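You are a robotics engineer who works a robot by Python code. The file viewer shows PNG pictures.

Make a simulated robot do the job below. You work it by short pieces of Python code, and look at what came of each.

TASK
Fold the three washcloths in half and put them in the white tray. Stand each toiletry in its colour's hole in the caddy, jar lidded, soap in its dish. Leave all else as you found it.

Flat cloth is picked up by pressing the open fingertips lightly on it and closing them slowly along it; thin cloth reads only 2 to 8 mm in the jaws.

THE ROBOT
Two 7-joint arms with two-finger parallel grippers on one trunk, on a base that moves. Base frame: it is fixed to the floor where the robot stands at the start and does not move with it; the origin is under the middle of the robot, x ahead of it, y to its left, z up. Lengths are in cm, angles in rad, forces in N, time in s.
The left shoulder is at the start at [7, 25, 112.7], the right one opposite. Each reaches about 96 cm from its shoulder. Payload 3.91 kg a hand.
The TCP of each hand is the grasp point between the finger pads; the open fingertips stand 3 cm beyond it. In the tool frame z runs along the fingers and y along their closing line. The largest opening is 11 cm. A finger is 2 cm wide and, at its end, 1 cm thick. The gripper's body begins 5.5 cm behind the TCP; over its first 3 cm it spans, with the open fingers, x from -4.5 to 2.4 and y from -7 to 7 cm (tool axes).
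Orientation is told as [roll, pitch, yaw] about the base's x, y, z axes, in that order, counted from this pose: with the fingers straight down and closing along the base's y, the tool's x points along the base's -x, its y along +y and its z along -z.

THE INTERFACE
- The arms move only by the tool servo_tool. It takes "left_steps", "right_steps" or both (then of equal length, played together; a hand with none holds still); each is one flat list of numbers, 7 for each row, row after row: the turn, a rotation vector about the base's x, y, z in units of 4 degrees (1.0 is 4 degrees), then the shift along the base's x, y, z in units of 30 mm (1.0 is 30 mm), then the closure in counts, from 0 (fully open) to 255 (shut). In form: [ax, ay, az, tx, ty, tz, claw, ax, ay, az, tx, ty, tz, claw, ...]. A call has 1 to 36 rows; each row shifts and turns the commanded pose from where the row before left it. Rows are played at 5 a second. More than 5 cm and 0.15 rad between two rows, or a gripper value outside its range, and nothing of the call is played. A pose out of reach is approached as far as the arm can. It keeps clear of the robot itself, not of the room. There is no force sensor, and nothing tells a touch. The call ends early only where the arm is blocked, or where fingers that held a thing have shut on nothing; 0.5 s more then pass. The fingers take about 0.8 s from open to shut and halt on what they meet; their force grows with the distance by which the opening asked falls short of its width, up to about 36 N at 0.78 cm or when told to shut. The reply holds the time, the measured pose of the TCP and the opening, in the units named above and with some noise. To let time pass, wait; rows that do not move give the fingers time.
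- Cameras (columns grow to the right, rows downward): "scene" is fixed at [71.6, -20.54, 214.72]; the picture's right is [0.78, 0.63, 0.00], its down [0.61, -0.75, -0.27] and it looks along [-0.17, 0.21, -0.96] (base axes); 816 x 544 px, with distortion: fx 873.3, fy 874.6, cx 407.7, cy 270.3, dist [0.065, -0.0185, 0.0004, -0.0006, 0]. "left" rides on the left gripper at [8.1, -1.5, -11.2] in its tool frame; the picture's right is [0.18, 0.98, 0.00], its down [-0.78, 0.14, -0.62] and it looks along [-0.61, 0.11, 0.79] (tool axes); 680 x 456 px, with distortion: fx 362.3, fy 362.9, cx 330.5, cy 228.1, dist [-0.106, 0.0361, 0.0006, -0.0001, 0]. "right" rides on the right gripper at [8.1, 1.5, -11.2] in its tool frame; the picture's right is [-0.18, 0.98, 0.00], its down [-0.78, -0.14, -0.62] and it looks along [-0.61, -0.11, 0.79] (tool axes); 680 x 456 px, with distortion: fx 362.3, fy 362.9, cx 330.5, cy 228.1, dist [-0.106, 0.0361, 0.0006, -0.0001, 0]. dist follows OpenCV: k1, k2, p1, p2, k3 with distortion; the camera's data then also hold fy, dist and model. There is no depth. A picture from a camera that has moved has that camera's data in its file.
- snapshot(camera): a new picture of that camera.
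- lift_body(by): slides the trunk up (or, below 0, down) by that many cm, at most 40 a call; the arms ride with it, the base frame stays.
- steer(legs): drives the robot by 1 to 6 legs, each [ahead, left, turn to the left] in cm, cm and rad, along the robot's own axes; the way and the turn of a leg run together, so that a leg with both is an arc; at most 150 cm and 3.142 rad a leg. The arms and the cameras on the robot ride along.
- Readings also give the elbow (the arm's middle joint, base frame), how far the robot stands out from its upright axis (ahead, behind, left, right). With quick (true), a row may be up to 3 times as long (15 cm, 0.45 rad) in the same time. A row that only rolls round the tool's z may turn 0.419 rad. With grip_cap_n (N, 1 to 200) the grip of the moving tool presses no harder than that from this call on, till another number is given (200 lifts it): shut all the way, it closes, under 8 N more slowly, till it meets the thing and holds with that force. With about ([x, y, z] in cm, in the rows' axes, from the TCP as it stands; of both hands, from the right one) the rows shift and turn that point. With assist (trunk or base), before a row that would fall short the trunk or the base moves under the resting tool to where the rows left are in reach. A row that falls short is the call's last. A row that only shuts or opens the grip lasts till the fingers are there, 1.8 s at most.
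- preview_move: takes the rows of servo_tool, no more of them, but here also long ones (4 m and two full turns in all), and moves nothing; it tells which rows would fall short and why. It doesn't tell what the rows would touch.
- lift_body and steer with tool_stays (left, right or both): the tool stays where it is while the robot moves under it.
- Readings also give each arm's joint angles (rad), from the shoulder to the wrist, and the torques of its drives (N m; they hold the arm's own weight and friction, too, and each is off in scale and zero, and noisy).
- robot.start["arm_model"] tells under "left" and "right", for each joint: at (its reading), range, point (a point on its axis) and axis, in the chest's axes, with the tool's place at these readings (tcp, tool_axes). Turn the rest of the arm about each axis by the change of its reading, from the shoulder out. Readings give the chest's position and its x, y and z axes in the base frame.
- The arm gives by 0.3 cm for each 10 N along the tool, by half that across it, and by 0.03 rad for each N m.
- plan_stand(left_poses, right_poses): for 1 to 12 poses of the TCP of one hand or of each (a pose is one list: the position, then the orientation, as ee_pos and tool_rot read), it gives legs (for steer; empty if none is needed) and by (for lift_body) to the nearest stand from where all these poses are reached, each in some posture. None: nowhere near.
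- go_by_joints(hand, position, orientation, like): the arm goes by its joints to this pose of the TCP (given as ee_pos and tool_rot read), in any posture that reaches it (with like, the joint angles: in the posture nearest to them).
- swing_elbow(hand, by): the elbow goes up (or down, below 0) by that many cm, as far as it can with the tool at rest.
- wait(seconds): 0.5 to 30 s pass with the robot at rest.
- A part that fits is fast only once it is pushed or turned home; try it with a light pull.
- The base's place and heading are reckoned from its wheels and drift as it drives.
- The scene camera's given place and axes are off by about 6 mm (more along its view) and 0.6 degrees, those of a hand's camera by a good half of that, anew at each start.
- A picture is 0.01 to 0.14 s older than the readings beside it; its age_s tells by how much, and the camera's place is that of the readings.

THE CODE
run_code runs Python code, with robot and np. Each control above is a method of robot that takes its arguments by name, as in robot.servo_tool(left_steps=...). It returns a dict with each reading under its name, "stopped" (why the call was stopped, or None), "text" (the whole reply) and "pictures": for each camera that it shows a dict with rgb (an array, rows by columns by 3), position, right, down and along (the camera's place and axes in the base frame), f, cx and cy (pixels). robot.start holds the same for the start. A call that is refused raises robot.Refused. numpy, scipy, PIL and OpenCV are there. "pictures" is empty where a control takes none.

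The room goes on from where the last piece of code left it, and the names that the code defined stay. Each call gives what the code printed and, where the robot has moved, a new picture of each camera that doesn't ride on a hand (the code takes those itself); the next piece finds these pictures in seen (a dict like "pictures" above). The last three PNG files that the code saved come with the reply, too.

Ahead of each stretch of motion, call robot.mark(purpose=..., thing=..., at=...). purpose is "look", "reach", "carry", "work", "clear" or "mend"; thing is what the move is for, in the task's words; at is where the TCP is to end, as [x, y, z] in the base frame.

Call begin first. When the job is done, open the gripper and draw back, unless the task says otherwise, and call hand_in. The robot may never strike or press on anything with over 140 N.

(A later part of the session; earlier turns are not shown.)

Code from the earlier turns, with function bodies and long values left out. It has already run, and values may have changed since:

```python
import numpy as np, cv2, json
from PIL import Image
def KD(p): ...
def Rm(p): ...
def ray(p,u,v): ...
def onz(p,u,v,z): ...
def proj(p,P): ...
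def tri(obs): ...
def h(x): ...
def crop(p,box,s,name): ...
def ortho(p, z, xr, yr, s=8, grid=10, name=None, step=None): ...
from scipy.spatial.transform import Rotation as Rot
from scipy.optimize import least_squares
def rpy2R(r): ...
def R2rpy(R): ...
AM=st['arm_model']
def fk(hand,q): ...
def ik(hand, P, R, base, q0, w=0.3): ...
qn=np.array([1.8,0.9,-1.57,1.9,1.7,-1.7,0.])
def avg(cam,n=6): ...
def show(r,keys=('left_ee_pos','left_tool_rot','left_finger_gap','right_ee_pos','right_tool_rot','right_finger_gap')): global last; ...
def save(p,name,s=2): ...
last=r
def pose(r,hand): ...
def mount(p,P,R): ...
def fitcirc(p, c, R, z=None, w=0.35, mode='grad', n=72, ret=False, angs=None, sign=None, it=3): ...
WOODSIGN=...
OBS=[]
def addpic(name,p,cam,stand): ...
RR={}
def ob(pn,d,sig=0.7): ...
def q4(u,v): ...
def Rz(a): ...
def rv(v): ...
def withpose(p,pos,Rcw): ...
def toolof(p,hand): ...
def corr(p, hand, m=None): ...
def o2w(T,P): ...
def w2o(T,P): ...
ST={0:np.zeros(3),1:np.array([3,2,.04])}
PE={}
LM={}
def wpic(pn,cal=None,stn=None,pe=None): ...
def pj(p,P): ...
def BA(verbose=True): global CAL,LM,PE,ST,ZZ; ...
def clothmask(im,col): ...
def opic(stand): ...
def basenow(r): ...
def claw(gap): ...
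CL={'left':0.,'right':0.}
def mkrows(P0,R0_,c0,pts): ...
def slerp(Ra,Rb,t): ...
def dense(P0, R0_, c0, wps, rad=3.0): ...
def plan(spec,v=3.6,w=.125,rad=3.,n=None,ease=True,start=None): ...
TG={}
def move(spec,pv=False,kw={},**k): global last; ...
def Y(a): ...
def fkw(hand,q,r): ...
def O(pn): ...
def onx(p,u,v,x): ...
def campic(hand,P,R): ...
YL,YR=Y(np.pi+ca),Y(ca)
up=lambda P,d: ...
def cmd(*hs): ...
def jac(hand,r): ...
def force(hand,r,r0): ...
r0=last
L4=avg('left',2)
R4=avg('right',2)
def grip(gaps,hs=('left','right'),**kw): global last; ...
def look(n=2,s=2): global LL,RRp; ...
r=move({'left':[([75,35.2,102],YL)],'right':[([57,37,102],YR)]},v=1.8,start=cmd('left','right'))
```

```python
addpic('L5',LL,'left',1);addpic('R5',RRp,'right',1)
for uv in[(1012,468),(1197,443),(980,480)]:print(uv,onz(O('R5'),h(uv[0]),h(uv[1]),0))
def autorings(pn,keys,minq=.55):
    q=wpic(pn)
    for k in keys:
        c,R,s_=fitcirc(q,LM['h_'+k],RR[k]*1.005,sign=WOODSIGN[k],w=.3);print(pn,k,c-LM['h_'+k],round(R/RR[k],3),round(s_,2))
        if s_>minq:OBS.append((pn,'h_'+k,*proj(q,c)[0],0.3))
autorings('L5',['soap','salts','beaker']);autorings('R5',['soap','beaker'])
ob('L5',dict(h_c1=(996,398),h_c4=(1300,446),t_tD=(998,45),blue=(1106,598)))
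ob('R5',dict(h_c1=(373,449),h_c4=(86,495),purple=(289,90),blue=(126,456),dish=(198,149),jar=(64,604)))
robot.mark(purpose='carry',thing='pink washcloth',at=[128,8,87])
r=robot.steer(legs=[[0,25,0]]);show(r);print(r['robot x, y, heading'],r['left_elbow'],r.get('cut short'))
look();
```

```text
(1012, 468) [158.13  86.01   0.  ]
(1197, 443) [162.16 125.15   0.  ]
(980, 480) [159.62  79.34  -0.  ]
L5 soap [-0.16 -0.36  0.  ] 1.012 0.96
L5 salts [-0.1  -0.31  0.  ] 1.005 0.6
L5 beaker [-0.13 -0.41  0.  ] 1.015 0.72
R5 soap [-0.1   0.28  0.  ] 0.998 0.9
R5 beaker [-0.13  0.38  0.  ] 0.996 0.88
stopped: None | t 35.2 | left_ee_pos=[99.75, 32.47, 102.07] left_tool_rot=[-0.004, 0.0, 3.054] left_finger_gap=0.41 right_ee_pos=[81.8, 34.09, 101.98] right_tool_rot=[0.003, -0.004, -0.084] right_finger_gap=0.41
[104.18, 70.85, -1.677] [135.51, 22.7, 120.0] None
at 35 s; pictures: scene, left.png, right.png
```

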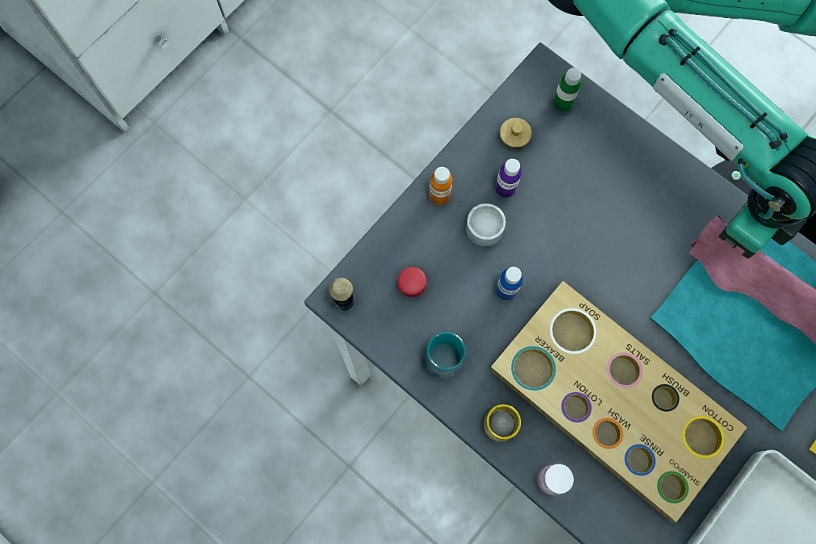

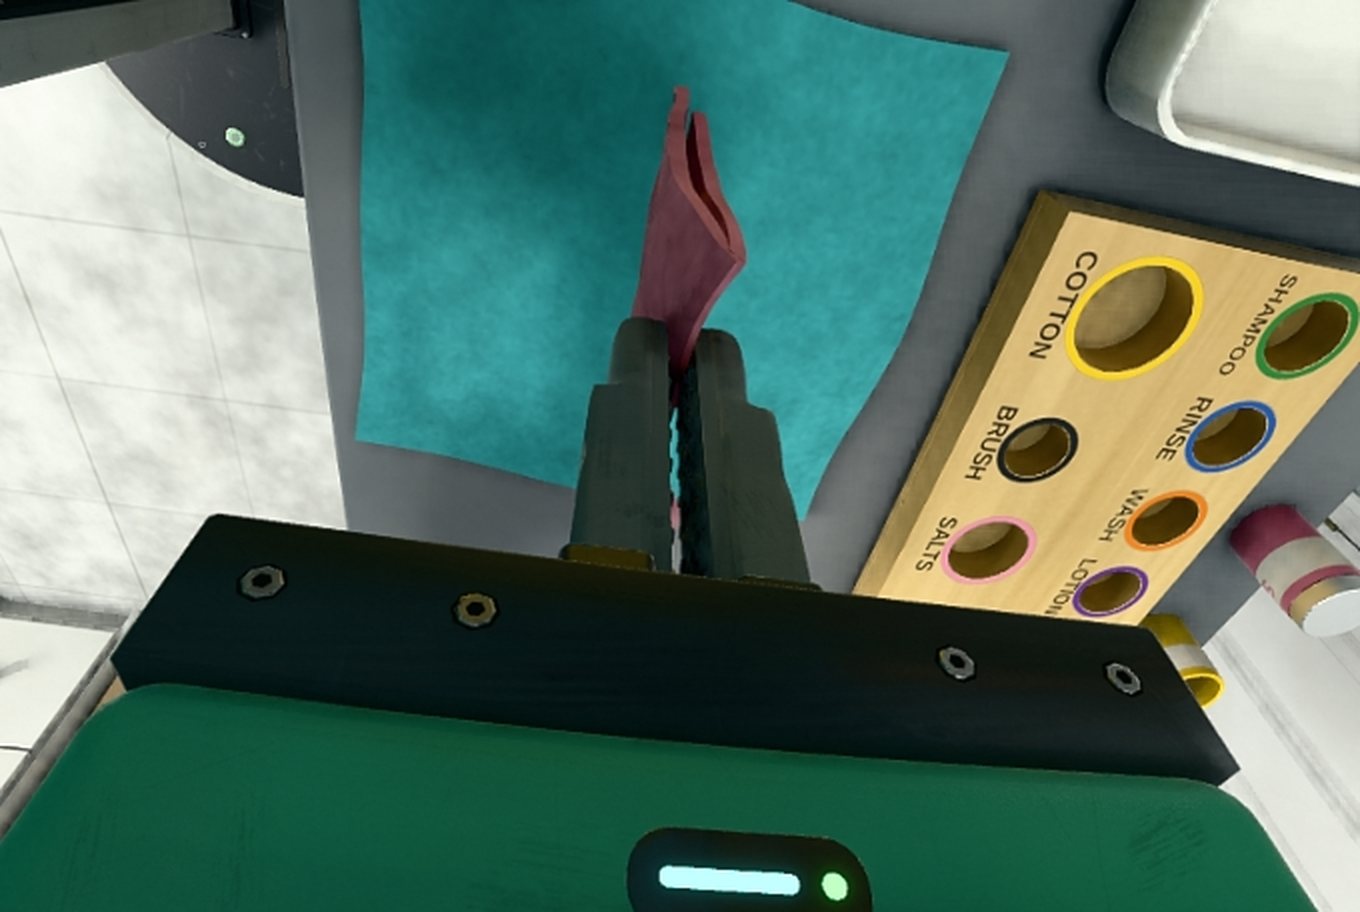

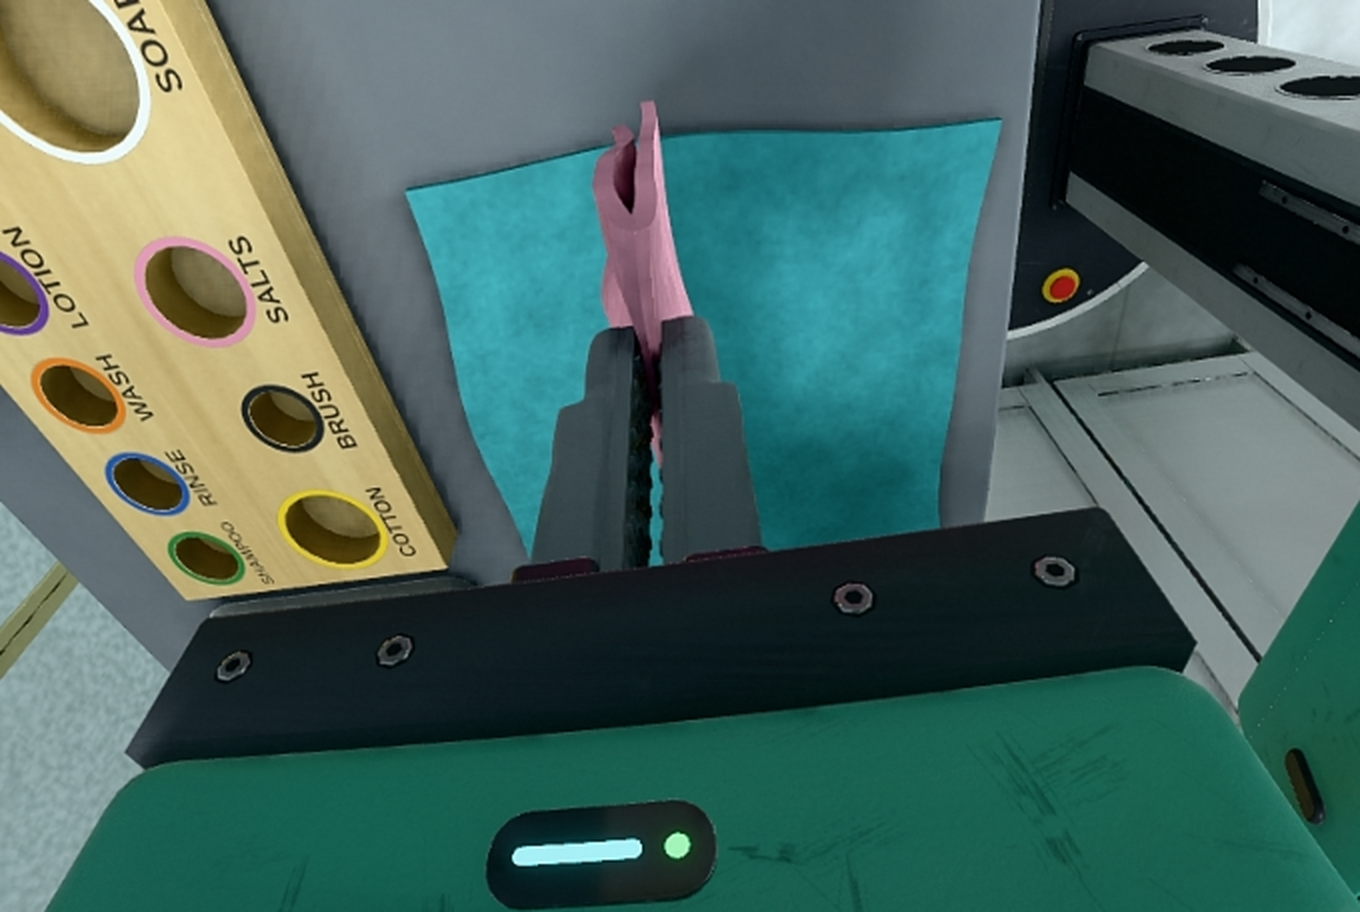

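```python
ST[2]=ST[1].copy();addpic('L6',LL,'left',2);addpic('R6',RRp,'right',2)
ob('L6',dict(t_tC=(1010,53),t_tA=(356,440),h_c2=(1070,212),salts=(1332,611)))
ob('R6',dict(t_tD=(406,191),t_tA=(1001,120),h_c2=(445,568),h_c3=(188,600)))
ob('S',dict(salts=(1119,957)),.5)
BA(False)
autorings('L6',['cotton','salts','brush','rinse','wash','shampoo']);autorings('R6',['cotton','salts','brush','rinse','wash','shampoo'])
BA()
for uv in[(1030,370),(1000,392),(1235,338)]:print(uv,onz(O('R6'),h(uv[0]),h(uv[1]),0))
for uv in[(1050,385),(1258,660),(1237,715),(1000,500)]:print(uv,onx(O('R6'),h(uv[0]),h(uv[1]),157))
# tray rim height from the scene picture and L6 / L1
for z in(84.5,85,85.5,86):
    ims=[ortho(q,z,(100,145),(-8,26),10,grid=5) for q in(wpic('S'),wpic('L6'),wpic('L1'))]
    print(z,[onz(wpic('S'),h(u),h(v),z)[:2] for u,v in[(1513,904),(1385,1075)]],[onz(wpic('L6'),h(u),h(v),z)[:2] for u,v in[(1165,100),(1180,138),(1300,168)]],[onz(wpic('L1'),h(u),h(v),z)[:2] for u,v in[(467,430),(468,530),(520,410),(880,450),(1104,500)]])
Image.fromarray(np.hstack([ortho(q,85,(100,145),(-8,26),12,grid=5) for q in(wpic('S'),wpic('L6'),wpic('L1'))])).save('a.png')
b=basenow(last)
for P in([110,22,102],[120,14,102],[128,5,102],[128,-3,102],[128,8,90],[128,17,88]):print(P,*ik('left',P,YL,b,qn))
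```

```text
L6 cotton [ 0.09 -0.05  0.  ] 1.004 1.0
L6 salts [ 0.06 -0.14  0.  ] 1.006 0.94
L6 brush [ 0.09 -0.1   0.  ] 1.013 0.99
L6 rinse [ 0.14 -0.09  0.  ] 1.003 0.97
L6 wash [ 0.13 -0.11  0.  ] 1.016 0.83
L6 shampoo [ 0.14 -0.04  0.  ] 1.006 0.88
R6 cotton [ 0.07 -0.03  0.  ] 1.006 0.92
R6 salts [ 0.1  -0.06  0.  ] 0.998 1.0
R6 brush [ 0.08 -0.04  0.  ] 1.009 1.0
R6 rinse [ 0.08 -0.    0.  ] 1.003 0.94
R6 wash [ 0.11 -0.    0.  ] 1.006 0.97
R6 shampoo [0.06 0.   0.  ] 1.0 0.9
cost 63.032437390833806 338
{'scene': array([ 0.43,  0.28,  0.84, -0.02, -0.14, -0.43]), 'left': array([-0.16, -0.1 ,  0.45,  0.08,  0.19,  0.22]), 'right': array([ 0.13,  0.05,  0.07, -0.14, -0.3 , -0.13])} {'t': np.float64(82.18467158798126), 'h': np.float64(84.7147020604537)} {0: array([0., 0., 0.]), 1: array([3.23, 2.99, 2.58]), 2: array([3.34, 3.15, 2.54])}
L0 [-0.05  0.02 -0.09 -0.07 -0.07  0.03]
R0 [ 0.   -0.05  0.32  0.39 -0.08 -0.03]
L1 [-0.15 -0.   -0.14  0.05 -0.04 -0.1 ]
R1 [ 0.08 -0.05  0.1  -0.19 -0.12  0.05]
L2 [-0.08  0.01 -0.15  0.07 -0.01 -0.18]
R2 [ 0.01 -0.08  0.12 -0.07  0.01  0.04]
L3 [ 0.08  0.18 -0.03  0.17 -0.04  0.07]
R3 [-0.03 -0.13  0.1  -0.05  0.   -0.19]
L5 [ 0.06  0.22 -0.06  0.03 -0.15 -0.11]
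R5 [ 0.01 -0.11 -0.07 -0.22 -0.07  0.03]
L6 [ 0.02  0.11 -0.07  0.06 -0.11 -0.08]
R6 [-0.02 -0.11  0.02 -0.21  0.01 -0.02]
res ('S', 't_tD') [-0.96 -0.8 ]
res ('S', 'h_c4') [ 0.88 -1.8 ]
res ('R1', 'jar') [-0.62  2.31]
(1030, 370) [158.37  85.79   0.  ]
(1000, 392) [161.99  80.21   0.  ]
(1235, 338) [161.07 124.65   0.  ]
(1050, 385) [157.    86.31   7.42]
(1258, 660) [157.    86.29  66.13]
(1237, 715) [157.    80.37  72.15]
(1000, 500) [157.    68.06  32.56]
84.5 [array([106.51,  18.32]), array([105.88,   2.55])] [array([108.03,  18.55]), array([106.86,  17.23]), array([106.61,  11.7 ])] [array([106.68,  17.27]), array([106.4 ,  10.68]), array([109.21,  18.7 ]), array([126.59,  18.36]), array([139.66,  16.55])]
85 [array([106.38,  18.17]), array([105.75,   2.47])] [array([108.07,  18.88]), array([106.92,  17.59]), array([106.68,  12.16])] [array([106.8 ,  17.64]), array([106.53,  11.17]), array([109.29,  19.05]), array([126.35,  18.71]), array([139.2 ,  16.94])]
85.5 [array([106.25,  18.02]), array([105.62,   2.38])] [array([108.12,  19.22]), array([106.99,  17.95]), array([106.75,  12.62])] [array([106.93,  18.01]), array([106.66,  11.66]), array([109.37,  19.39]), array([126.12,  19.07]), array([138.73,  17.33])]
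86 [array([106.12,  17.88]), array([105.49,   2.29])] [array([108.16,  19.56]), array([107.05,  18.32]), array([106.82,  13.08])] [array([107.05,  18.39]), array([106.79,  12.15]), array([109.45,  19.74]), array([125.89,  19.42]), array([138.26,  17.71])]
[110, 22, 102] [ 1.77  0.64 -1.58  2.03  1.77 -1.6  -0.16] 0.0 [146.73  26.69 119.41]
[120, 14, 102] [ 1.75  0.83 -1.58  1.88  1.72 -1.65 -0.5 ] 0.0 [152.98  30.59 117.74]
[128, 5, 102] [ 1.72  0.86 -1.58  1.58  1.67 -1.67 -0.83] 0.0 [153.88  31.22 116.96]
[128, -3, 102] [ 1.7   0.7  -1.58  1.24  1.65 -1.67 -1.01] 0.0 [148.73  27.46 117.  ]
[128, 8, 90] [ 1.53  0.92 -1.62  1.71  1.54 -1.5  -0.76] 0.0 [155.64  32.53 111.72]
[128, 17, 88] [ 1.49  1.06 -1.63  2.01  1.48 -1.47 -0.59] 0.0 [159.24  36.54 110.93]
at 35 s; pictures: a.png
```

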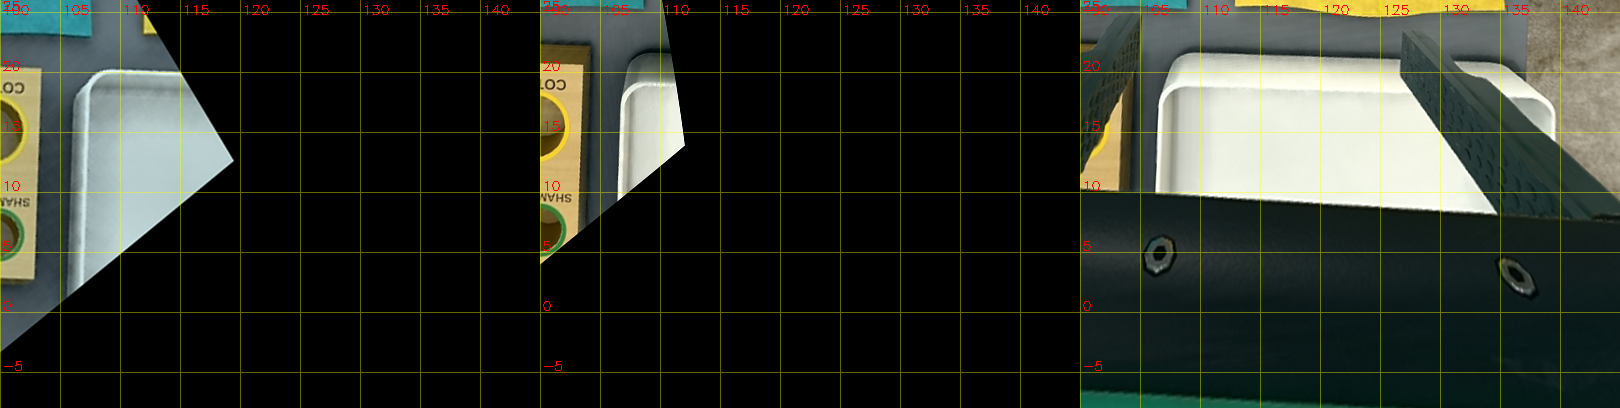

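```python
def pair(c,z,a,tilt=0.,half=9.03):
    # both hands on a crease through c at angle a; tilt>0 leans the hands toward the robot (+y); z is the fingertips' height
    ex=np.array([np.cos(a),np.sin(a),0]);T=rv(-tilt*ex);out={}
    for hd,sg,yaw in(('left',1,np.pi+a),('right',-1,a)):
        R=T@Y(yaw);tip=np.array([c[0],c[1],z])+sg*half*ex;out[hd]=(tip-3*R[:,2],R)
    return out
def pairs(lst,cl=None):
    return {hd:[(p[hd][0],p[hd][1],None if cl is None else cl[i]) for i,p in enumerate(lst)] for hd in('left','right')}
print(w2o(ST[2],[122.4,8,86]))
ta=-.066
spec=pairs([pair((99,25),101,-.08),pair((118.5,3),101,ta)])
r=move(spec,pv=True,v=2.4)
if 'every row' in r['text']:
    robot.mark(purpose='carry',thing='pink washcloth',at=[127.5,8,87])
    r=move(spec,v=2.4);print(r['left_elbow'],r['left_joint angles'],r['right_joint angles'],r['stands out'])
    look();
```

```text
[118.35   3.13  86.  ]
19 rows every row is in reach
left 19 rows t 40.1 at [127.51   2.51 104.03] err [-0.    0.11  0.03] rot err [ 0.01  0.11 -0.09] gap 0.41 stopped None
right 19 rows t 40.1 at [109.47   3.64 103.92] err [-0.02  0.04 -0.08] rot err [ 0.02  0.23 -0.11] gap 0.41 stopped None
{"left joints allow a turn about the tool's z of": [2.094, -3.84], "right joints allow a turn about the tool's z of": [3.665, -2.443]}
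[152.2, 29.72, 116.7] [1.707, 0.806, -1.497, 1.494, 1.649, -1.745, -0.834] [1.78, -0.117, -1.63, 0.93, 1.782, -1.628, -0.562] [72.0, 29.0, 60.0, 31.0]
at 40 s; pictures: scene, left.png, right.png
```

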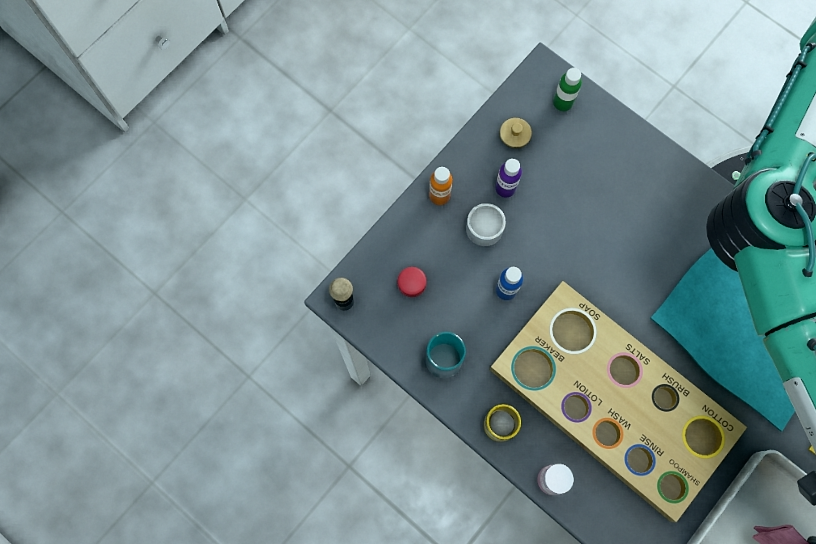

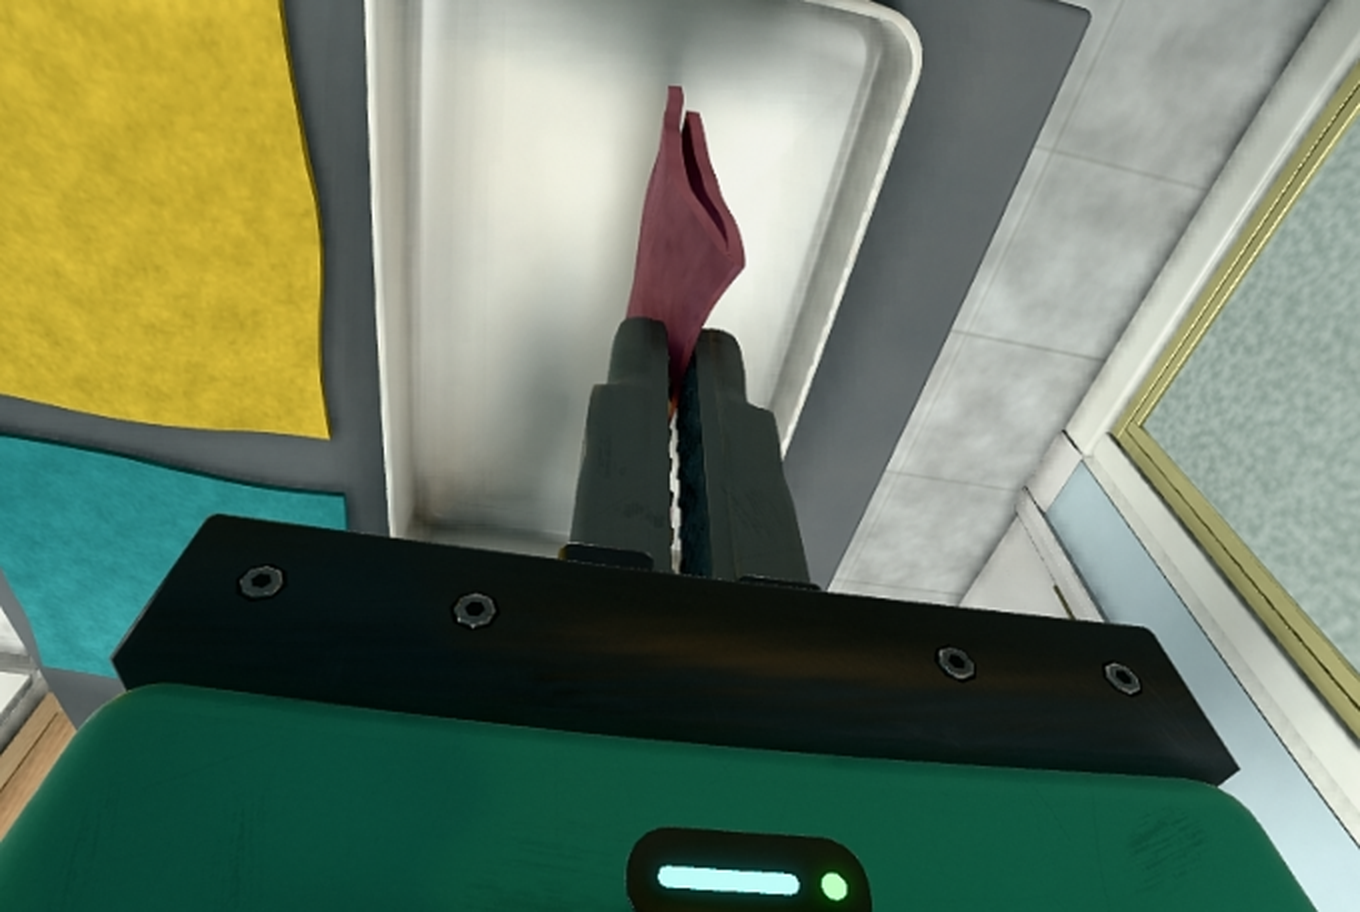

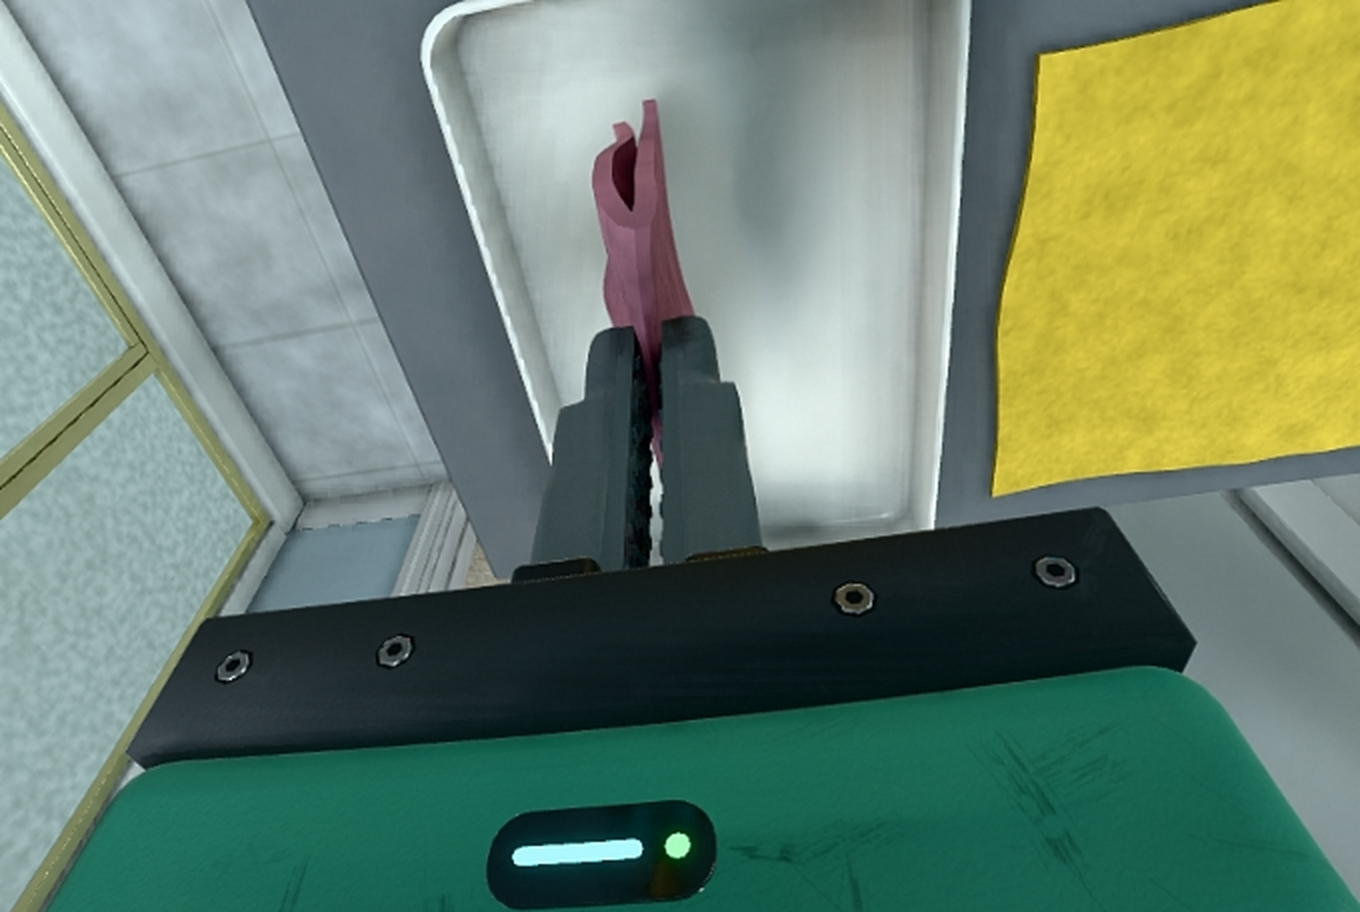

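```python
addpic('L7',LL,'left',2);addpic('R7',RRp,'right',2)
ob('L7',dict(t_yD=(329,438),t_tC=(344,497)));ob('R7',dict(t_yD=(1041,55),t_yC=(992,496)))
BA(False);print(PE['L7'],PE['R7'])
Image.fromarray(np.hstack([ortho(O(q),86,(98,140),(-12,22),18,grid=2) for q in('L7','R7')])).save('a.png')
Image.fromarray(np.hstack([ortho(O(q),82.3,(98,140),(-12,46),18,grid=2) for q in('L7','R7')])).save('b.png')
def ony(p,u,v,y):
    o,d=ray(p,u,v);return o+d*(y-o[1])/d[1]
for uv in[(1225,492),(1358,640),(1358,900),(1200,660)]:print(uv,onx(O('R7'),h(uv[0]),h(uv[1]),154.5),ony(O('R7'),h(uv[0]),h(uv[1]),47))
```

```text
[-0.    0.   -0.01  0.    0.   -0.  ] [-0.01 -0.07  0.01 -0.   -0.    0.  ]
(1225, 492) [154.5   46.28  67.12] [155.45  47.    66.26]
(1358, 640) [154.5   46.12  83.97] [155.66  47.    83.3 ]
(1358, 900) [154.5   34.42 100.18] [177.69  47.    93.71]
(1200, 660) [154.5   34.85  83.46] [176.57  47.    70.35]
at 40 s; pictures: a.png, b.png
```

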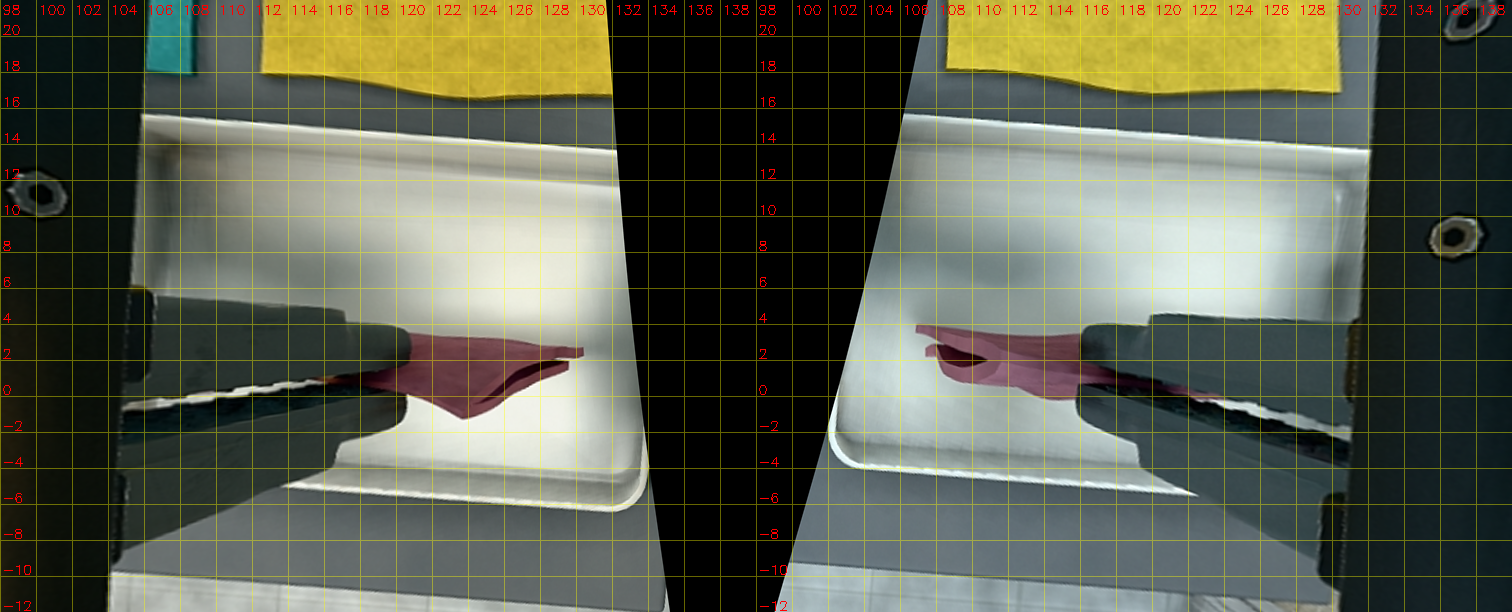

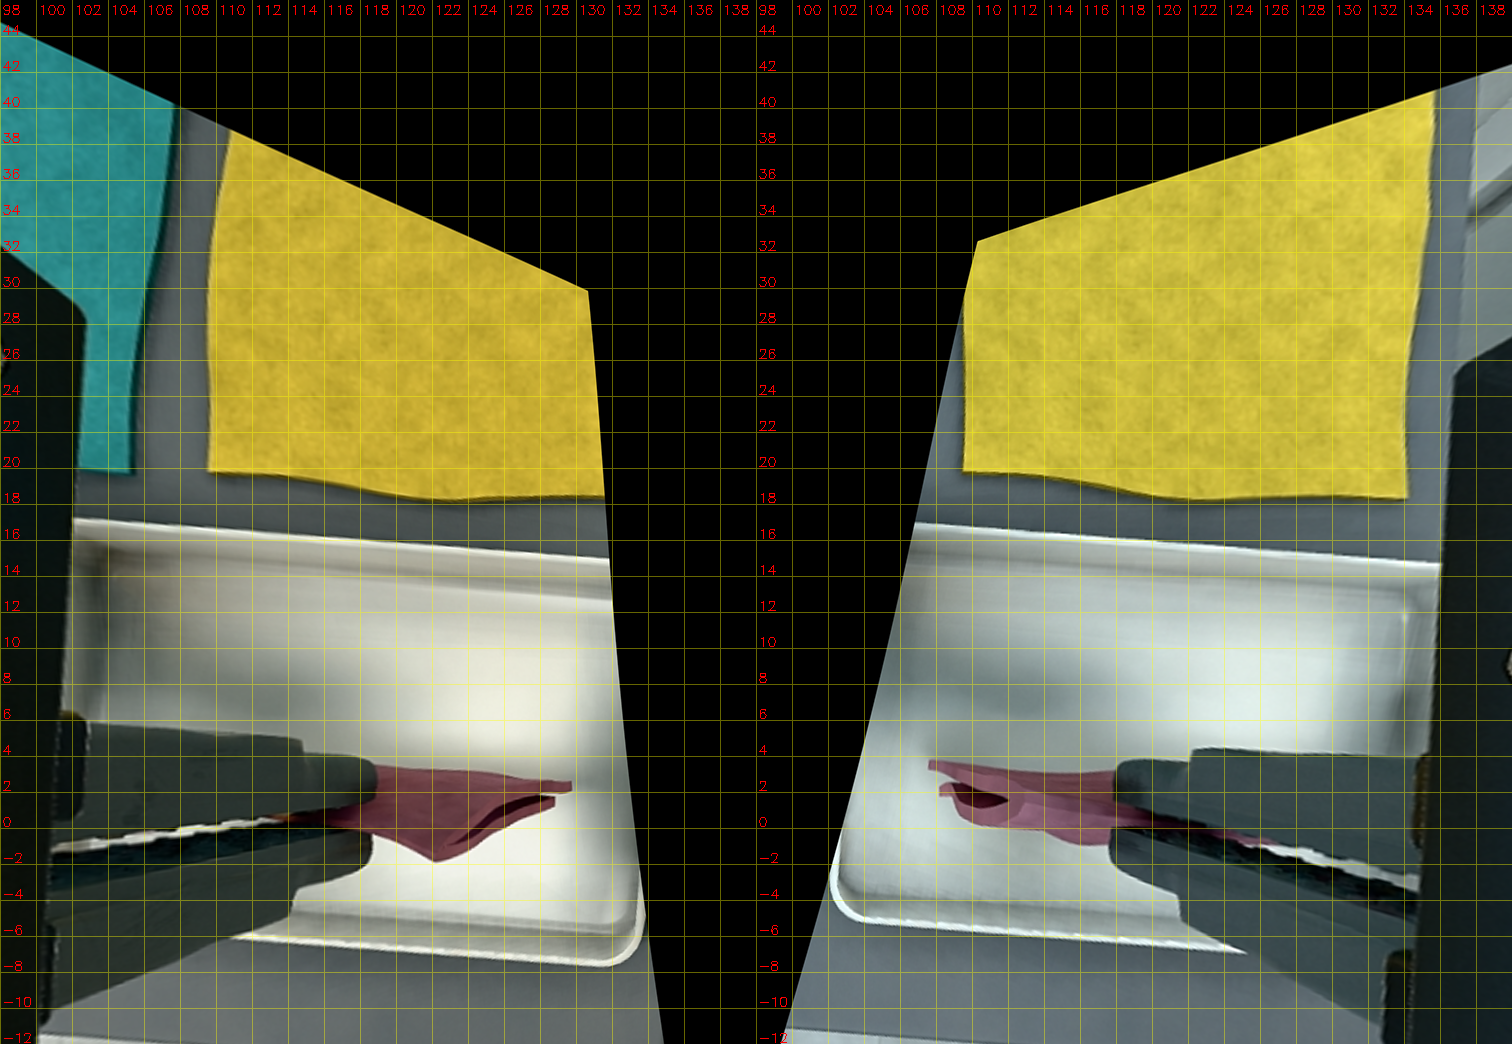

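```python
def swiv(hand,q,r):
    P,R,pts=fkw(hand,q,r);S_,E,W=pts[1],pts[3],pts[5];a=(W-S_)/np.linalg.norm(W-S_);e=E-S_;e=e-a*(e@a)
    u=np.array([0,0,1.]);u-=a*(u@a);u/=np.linalg.norm(u);o=np.cross(u,a)*(1 if hand=='left' else -1)
    return np.arctan2(e@u,e@o),E
def ik2(hand,P,R,sw,q0,r=None):
    r=r or last;rg=np.array(AM[hand]['range'])
    def f(q):
        p,rr,_=fkw(hand,q,r);return np.r_[p-P,30*Rot.from_matrix(rr@R.T).as_rotvec(),5*(swiv(hand,q,r)[0]-sw)]
    s=least_squares(f,np.clip(q0,rg[:,0]+.03,rg[:,1]-.03),bounds=(rg[:,0]+.02,rg[:,1]-.02))
    return s.x,round(float(np.linalg.norm(s.fun[:6])),2),round(float(np.degrees(swiv(hand,s.x,r)[0]))),swiv(hand,s.x,r)[1]
ql=np.array(last['left_joint angles']);print(swiv('left',ql,last))
ta=-.078
tests={'now':pair((118.5,3),101,ta),'laystart':pair((118.3,-3),94,ta,.3),'layend':pair((118.8,10),83.6,ta,.35),'yellow':pair((122.8,31.3),82.2,-.07),'yellowhi':pair((122.8,31.3),100,-.07),'teal':pair((94.3,33.5),82.2,-.12),'tealhi':pair((94.3,33.5),100,-.12)}
for k,p in tests.items():
    q=ql
    for sw in(10,35,55,70,80):
        o=ik2('left',*p['left'],np.radians(sw),q);q=o[0]
        if sw!=35:print(k,*o)
    print('   right',*ik2('right',*p['right'],0.1,np.array(last['right_joint angles'])))
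```

```text
(np.float64(-0.06937621709214264), array([152.27,  29.59, 116.65]))
now [ 1.92  0.78 -1.84  1.47  1.82 -1.58 -0.89] 0.0 10 [151.68  30.37 122.29]
now [ 2.31  0.55 -2.55  1.47  2.28 -1.22 -1.08] 0.1 44 [145.18  32.56 134.72]
now [ 2.31  0.55 -2.55  1.46  2.29 -1.22 -1.08] 0.23 44 [145.04  32.49 134.72]
now [ 2.31  0.55 -2.55  1.46  2.29 -1.22 -1.08] 0.31 44 [144.94  32.43 134.73]
   right [ 1.75 -0.12 -1.58  0.91  1.73 -1.66 -0.56] 0.0 6 [ 81.07  27.22 119.54]
laystart [ 1.79  0.81 -1.83  1.52  1.52 -1.25 -0.82] 0.0 10 [152.63  30.11 118.24]
laystart [ 2.2   0.58 -2.55  1.52  1.98 -0.84 -0.9 ] 0.09 44 [145.99  30.61 131.18]
laystart [ 2.2   0.58 -2.55  1.52  1.98 -0.84 -0.9 ] 0.21 44 [145.86  30.54 131.18]
laystart [ 2.2   0.58 -2.55  1.52  1.98 -0.85 -0.9 ] 0.29 44 [145.77  30.49 131.18]
   right [ 1.65 -0.11 -1.64  0.98  1.41 -1.41 -0.5 ] 0.0 6 [ 80.36  26.68 115.5 ]
layend [ 1.63  1.04 -1.87  2.    1.17 -1.15 -0.47] 0.0 10 [158.94  35.75 113.29]
layend [ 2.12  0.8  -2.55  1.99  1.32 -0.78 -0.32] 0.19 36 [153.18  33.14 126.14]
layend [ 2.12  0.8  -2.55  1.99  1.32 -0.78 -0.31] 0.33 37 [153.    33.01 126.2 ]
layend [ 2.12  0.79 -2.55  1.99  1.32 -0.78 -0.31] 0.43 37 [152.88  32.92 126.23]
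   right [ 1.53  0.03 -1.74  1.52  1.18 -1.38 -0.04] 0.0 6 [ 74.88  26.72 110.64]
yellow [ 1.7   1.31 -2.01  2.4   1.36 -1.33 -0.43] 0.0 10 [164.7   45.11 113.3 ]
yellow [ 2.15  1.15 -2.55  2.39  1.41 -1.12 -0.37] 0.51 23 [162.27  42.08 120.72]
yellow [ 2.15  1.14 -2.55  2.39  1.41 -1.12 -0.36] 0.74 24 [162.    41.68 120.92]
yellow [ 2.15  1.13 -2.55  2.38  1.41 -1.11 -0.36] 0.88 24 [161.81  41.43 121.05]
   right [ 1.54 -0.04 -1.76  1.83  1.49 -1.39  0.27] 0.0 6 [ 77.75  26.57 110.9 ]
yellowhi [ 2.59  1.24 -2.37  2.39  1.91 -1.5  -0.52] 0.0 10 [164.22  48.51 124.14]
yellowhi [ 2.72  1.12 -2.55  2.38  1.95 -1.38 -0.54] 0.9 18 [162.4   48.45 128.72]
yellowhi [ 2.72  1.1  -2.55  2.38  1.96 -1.37 -0.54] 1.23 19 [162.02  48.15 129.29]
yellowhi [ 2.72  1.09 -2.55  2.38  1.96 -1.37 -0.53] 1.44 20 [161.75  47.95 129.66]
   right [ 1.77 -0.02 -1.49  1.82  1.78 -1.6   0.25] 0.0 6 [ 77.05  27.34 120.59]
teal [ 1.61  0.4  -1.86  2.19  1.44 -1.33  0.22] 0.0 10 [137.73  22.36 113.39]
teal [ 2.18  0.03 -2.41  2.19  1.78 -0.61  0.19] 0.0 55 [124.37  27.76 134.31]
teal [ 2.32 -0.15 -2.54  2.19  2.03 -0.38  0.02] 0.0 70 [117.98  32.12 138.21]
teal [ 2.33 -0.17 -2.55  2.19  2.07 -0.37  0.  ] 0.21 71 [117.26  32.67 138.54]
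   right [ 1.53  0.76 -1.81  2.34  1.36 -1.4   0.05] 0.0 6 [ 49.18  39.16 110.9 ]
tealhi [ 1.87  0.44 -1.58  2.18  1.86 -1.51  0.15] 0.0 10 [139.42  24.42 123.59]
tealhi [ 2.54  0.21 -2.23  2.18  2.34 -0.89 -0.23] 0.0 55 [132.44  37.2  144.34]
tealhi [ 2.71  0.06 -2.39  2.18  2.63 -0.74 -0.5 ] 0.0 70 [127.26  42.93 148.22]
tealhi [ 2.79 -0.04 -2.47  2.18  2.84 -0.68 -0.7 ] 0.02 79 [123.67  46.46 149.57]
   right [ 1.87  0.78 -1.58  2.33  1.87 -1.57 -0.  ] 0.0 6 [ 48.84  40.99 121.55]
at 40 s; pictures: none, as the robot has not moved
```

```python
def lifted(dz):
    r=dict(last);r['chest position']=list(np.array(last['chest position'])+[0,0,dz]);return r
def cabdist(q,r):
    pts=fkw('left',q,r)[2];d=1e9
    for a,b in zip(pts[1:5],pts[2:6]):
        for t in np.linspace(0,1,8):
            p=a+t*(b-a);v=Rz(.07)@(p-[154.5,46.2,0]);d=min(d,np.hypot(min(v[0],0),min(v[1],0)))
    return round(d,1)
print('now',cabdist(ql,last))
for dz in(20,27):
  r_=lifted(dz);print('dz',dz)
  for k,p in tests.items():
    q=ql
    for sw in(-20,-40,-60,-75):
        o=ik2('left',*p['left'],np.radians(sw),q,r_);q=o[0]
        if sw<-45:print(k,*o,cabdist(q,r_))
    print('   right',*ik2('right',*p['right'],0.,np.array(last['right_joint angles']),r_))
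```

```text
now 11.6
dz 20
now [ 0.8   0.5  -0.49  1.47  0.77 -1.99 -1.13] 0.3 -50 [143.4   32.79 108.94] 16.0
now [ 0.78  0.48 -0.46  1.47  0.74 -1.99 -1.15] 0.73 -52 [142.85  32.96 108.38] 16.3
   right [ 1.45 -0.12 -1.64  0.92  1.51 -1.45 -0.55] 0.0 0 [ 80.99  26.93 127.59]
laystart [ 0.64  0.38 -0.34  1.42  0.45 -1.64 -1.29] 0.0 -60 [139.71  36.01 103.75] 17.6
laystart [ 0.6   0.22 -0.12  1.42  0.24 -1.7  -1.46] 0.0 -75 [134.04  36.71 101.49] 22.1
   right [ 1.34 -0.16 -1.7   0.83  1.2  -1.19 -0.5 ] 0.0 0 [ 82.53  27.82 123.43]
layend [ 0.2   0.4  -0.25  1.74  0.34 -1.49 -1.25] 0.0 -60 [142.18  50.37  96.73] 12.6
layend [ 0.17  0.21 -0.06  1.74  0.19 -1.55 -1.45] 0.0 -75 [135.39  51.83  94.36] 19.5
   right [ 1.2  -0.04 -1.85  1.26  0.91 -1.17 -0.06] 0.0 0 [ 77.7   29.43 117.66]
yellow [-0.19  0.4  -0.06  2.1   0.39 -1.84 -1.28] 0.0 -60 [143.87  64.73  95.98] 11.9
yellow [-0.19  0.18  0.09  2.1   0.2  -1.91 -1.52] 0.0 -75 [135.87  65.94  93.61] 20.0
   right [ 1.2  -0.08 -1.97  1.58  1.17 -1.23  0.19] 0.0 0 [ 79.26  29.54 117.41]
yellowhi [ 0.12  0.88 -0.22  2.38  1.02 -1.99 -0.73] 0.5 -35 [157.93  52.97 107.25] 0.0
yellowhi [ 0.11  0.87 -0.21  2.38  1.01 -1.99 -0.74] 0.79 -36 [157.67  53.32 106.84] 0.0
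   right [ 1.43 -0.03 -1.74  1.81  1.4  -1.45  0.26] 0.0 0 [ 77.39  26.96 126.84]
teal [ 0.31  0.28 -0.97  1.92  0.43 -1.85 -0.52] 0.0 -60 [136.14  47.37  95.9 ] 18.4
teal [ 0.15  0.15 -0.77  1.92  0.22 -1.92 -0.74] 0.0 -75 [131.78  53.52  93.47] 23.2
   right [ 1.06  0.7  -1.85  2.05  0.92 -1.26 -0.04] 0.0 0 [ 51.2   41.81 116.67]
tealhi [ 0.82  0.37 -1.16  2.17  1.01 -1.99 -0.05] 0.47 -37 [137.6   31.66 107.31] 20.3
tealhi [ 0.81  0.37 -1.15  2.17  1.   -1.99 -0.06] 0.77 -38 [137.62  32.04 106.89] 20.2
   right [ 1.37  0.77 -1.71  2.32  1.27 -1.47  0.02] 0.0 0 [ 48.95  40.11 126.28]
dz 27
now [ 0.66  0.38 -0.34  1.41  0.54 -1.94 -1.27] 0.0 -60 [139.51  35.33 111.27] 18.1
now [ 0.63  0.26 -0.18  1.41  0.35 -1.99 -1.4 ] 0.25 -71 [135.32  35.92 109.41] 21.2
   right [ 1.35 -0.16 -1.7   0.83  1.47 -1.36 -0.59] 0.0 0 [ 82.39  27.69 130.95]
laystart [ 0.58  0.36 -0.35  1.32  0.42 -1.49 -1.32] 0.0 -60 [138.91  37.63 109.11] 17.7
laystart [ 0.55  0.21 -0.12  1.32  0.22 -1.54 -1.48] 0.0 -75 [133.63  38.5  107.09] 22.1
   right [ 1.24 -0.22 -1.76  0.67  1.18 -1.08 -0.55] 0.0 0 [ 85.19  29.26 126.8 ]
layend [ 0.17  0.37 -0.28  1.59  0.3  -1.32 -1.27] 0.0 -60 [141.15  51.58 103.  ] 13.7
layend [ 0.14  0.2  -0.08  1.59  0.17 -1.36 -1.46] 0.0 -75 [134.85  53.15 100.96] 20.1
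   right [ 1.1  -0.09 -1.91  1.09  0.86 -1.06 -0.08] 0.0 0 [ 79.98  31.13 121.06]
yellow [-0.22  0.37 -0.09  1.94  0.34 -1.66 -1.32] 0.0 -60 [142.83  66.01 102.69] 13.0
yellow [-0.23  0.16  0.07  1.94  0.17 -1.72 -1.54] 0.0 -75 [135.24  67.39 100.69] 20.7
   right [ 1.1  -0.11 -2.05  1.42  1.12 -1.13  0.14] 0.0 0 [ 80.68  31.3  120.81]
yellowhi [-0.06  0.66 -0.14  2.29  0.72 -1.99 -0.97] 0.4 -46 [152.24  58.49 107.8 ] 3.1
yellowhi [-0.07  0.64 -0.11  2.29  0.69 -1.99 -1.  ] 0.81 -48 [151.49  59.1  107.2 ] 3.9
   right [ 1.34 -0.05 -1.84  1.75  1.3  -1.37  0.24] 0.0 0 [ 77.88  27.68 130.08]
teal [ 0.27  0.28 -1.    1.77  0.38 -1.67 -0.57] 0.0 -60 [136.34  49.04 102.36] 18.3
teal [ 0.11  0.16 -0.79  1.77  0.19 -1.73 -0.77] 0.0 -75 [132.4   54.98 100.28] 22.7
   right [ 0.96  0.65 -1.87  1.9   0.83 -1.16 -0.08] 0.0 0 [ 52.86  42.57 120.16]
tealhi [ 0.57  0.34 -1.07  2.1   0.73 -1.99 -0.26] 0.34 -48 [137.21  38.55 107.88] 18.9
tealhi [ 0.55  0.33 -1.05  2.1   0.71 -1.99 -0.29] 0.75 -49 [137.09  39.33 107.29] 18.7
   right [ 1.24  0.75 -1.78  2.24  1.11 -1.4  -0.  ] 0.0 0 [ 49.54  40.71 129.34]
at 40 s; pictures: none, as the robot has not moved
```

```python
def state(r=None):
    r=r or last;q=np.array(r['left_joint angles'])
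    print('qL',q,'elbow',r['left_elbow'],'swivel',round(np.degrees(swiv('left',q,r)[0])),'cab',cabdist(q,r),'| qR',np.array(r['right_joint angles']),r['right_elbow'],'chest',r['chest position'],r['robot x, y, heading'])
robot.mark(purpose='carry',thing='pink washcloth',at=[127.5,9.3,86.5])
r=robot.lift_body(by=28,tool_stays='both');show(r);state()
o=ik2('left',*pose(last,'left'),np.radians(-66),np.array([.66,.38,-.34,1.41,.54,-1.94,-1.27]));print(o)
r=robot.swing_elbow(hand='left',by=float(o[3][2]-last['left_elbow'][2]));show(r);state()
look(1,1.5);
```

```text
stopped: None | t 45.0 | left_ee_pos=[127.44, 2.49, 103.91] left_tool_rot=[0.0, 0.0, 3.072] left_finger_gap=0.41 right_ee_pos=[109.43, 3.63, 103.87] right_tool_rot=[0.0, 0.002, -0.068] right_finger_gap=0.41
qL [ 1.33  0.77 -1.66  1.43  1.43 -1.3  -0.85] elbow [151.19, 29.5, 133.49] swivel 5 cab 12.4 | qR [ 1.4  -0.16 -1.82  0.84  1.59 -1.29 -0.59] [82.42, 27.49, 133.51] chest [104.03, 70.3, 140.68] [104.16, 70.85, -1.679]
(array([ 0.62,  0.31, -0.25,  1.41,  0.43, -1.95, -1.33]), 0.0, -66, array([137.33,  36.08, 110.78]))
stopped: None | t 47.3 | left_ee_pos=[127.38, 2.46, 103.99] left_tool_rot=[-0.002, 0.003, 3.07] left_finger_gap=0.41 right_ee_pos=[109.41, 3.6, 103.94] right_tool_rot=[0.0, 0.002, -0.068] right_finger_gap=0.41
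qL [ 0.62  0.31 -0.25  1.43  0.43 -1.97 -1.33] elbow [137.21, 36.4, 110.7] swivel -66 cab 19.6 | qR [ 1.4  -0.16 -1.82  0.84  1.59 -1.29 -0.59] [82.4, 27.5, 133.41] chest [103.93, 70.33, 140.55] [104.16, 70.85, -1.677]
at 47 s; pictures: scene, left.png, right.png
```

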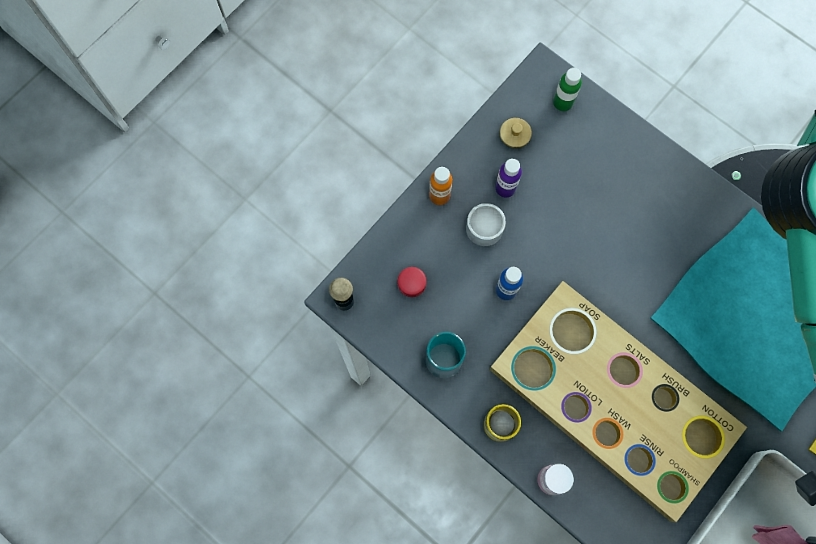

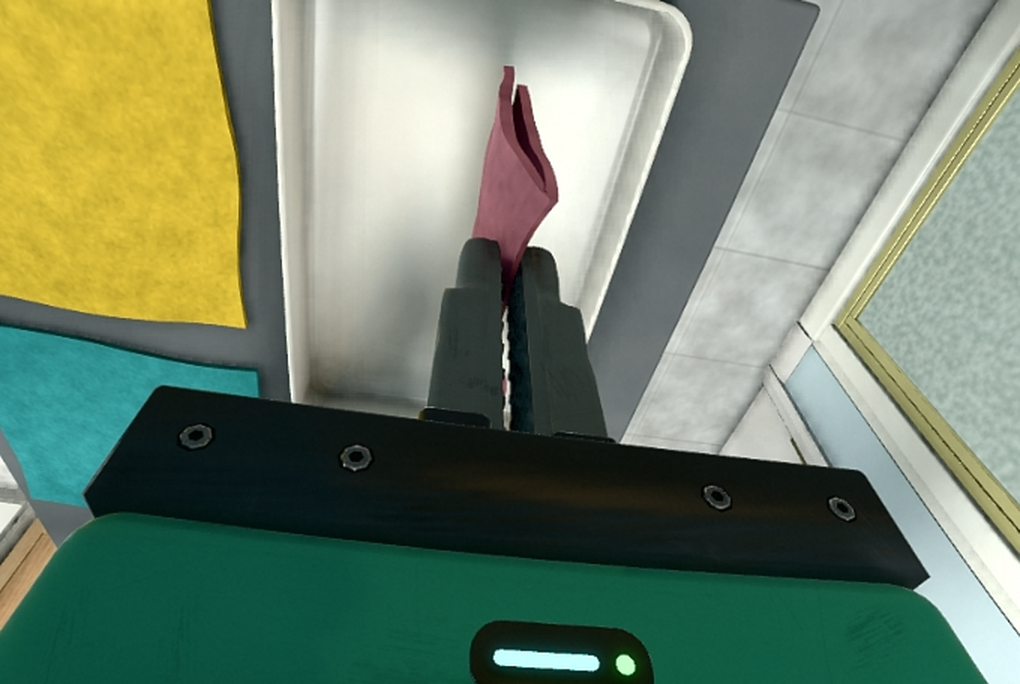

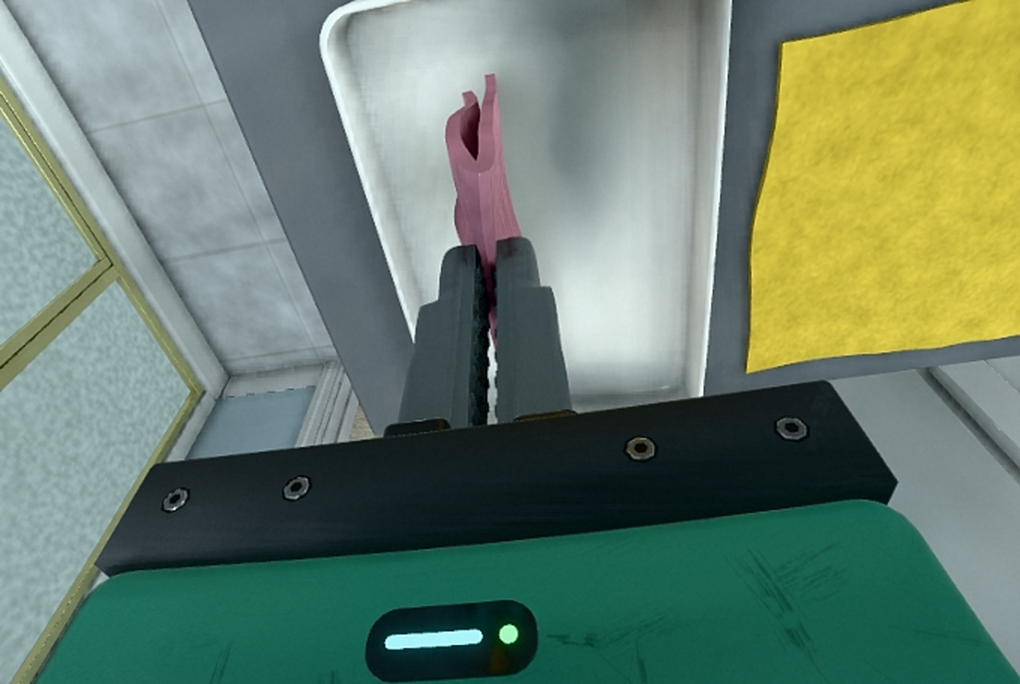

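```python
TC=np.array([118.4,4.7]);EY=np.array([-np.sin(ta),np.cos(ta)])
def tp(v,z,tilt,u=0.): return pair(TC+v*EY+u*np.array([np.cos(ta),np.sin(ta)]),z,ta,tilt)
spec=pairs([tp(-6.3,95.3,.3)])
r=move(spec,pv=True,v=1.6,w=.06)
if 'every row' in r['text']:
    r=move(spec,v=1.6,w=.06);state();look();
```

```text
7 rows every row is in reach
left 7 rows t 49.6 at [127.08  -1.35  98.13] err [ 0.1   0.05 -0.04] rot err [ 0.   -0.    0.48] gap 0.41 stopped None
right 7 rows t 49.6 at [109.07   0.02  98.19] err [0.09 0.01 0.02] rot err [ 0.23 -0.02  0.17] gap 0.41 stopped None
{"left joints allow a turn about the tool's z of": [2.094, -2.793], "right joints allow a turn about the tool's z of": [3.491, -2.443]}
qL [ 0.52  0.32 -0.26  1.41  0.35 -1.55 -1.34] elbow [137.6, 39.49, 108.39] swivel -65 cab 18.2 | qR [ 1.35 -0.18 -1.96  0.82  1.35 -1.02 -0.43] [83.31, 28.09, 131.09] chest [104.02, 70.35, 140.47] [104.16, 70.85, -1.679]
at 50 s; pictures: scene, left.png, right.png
```

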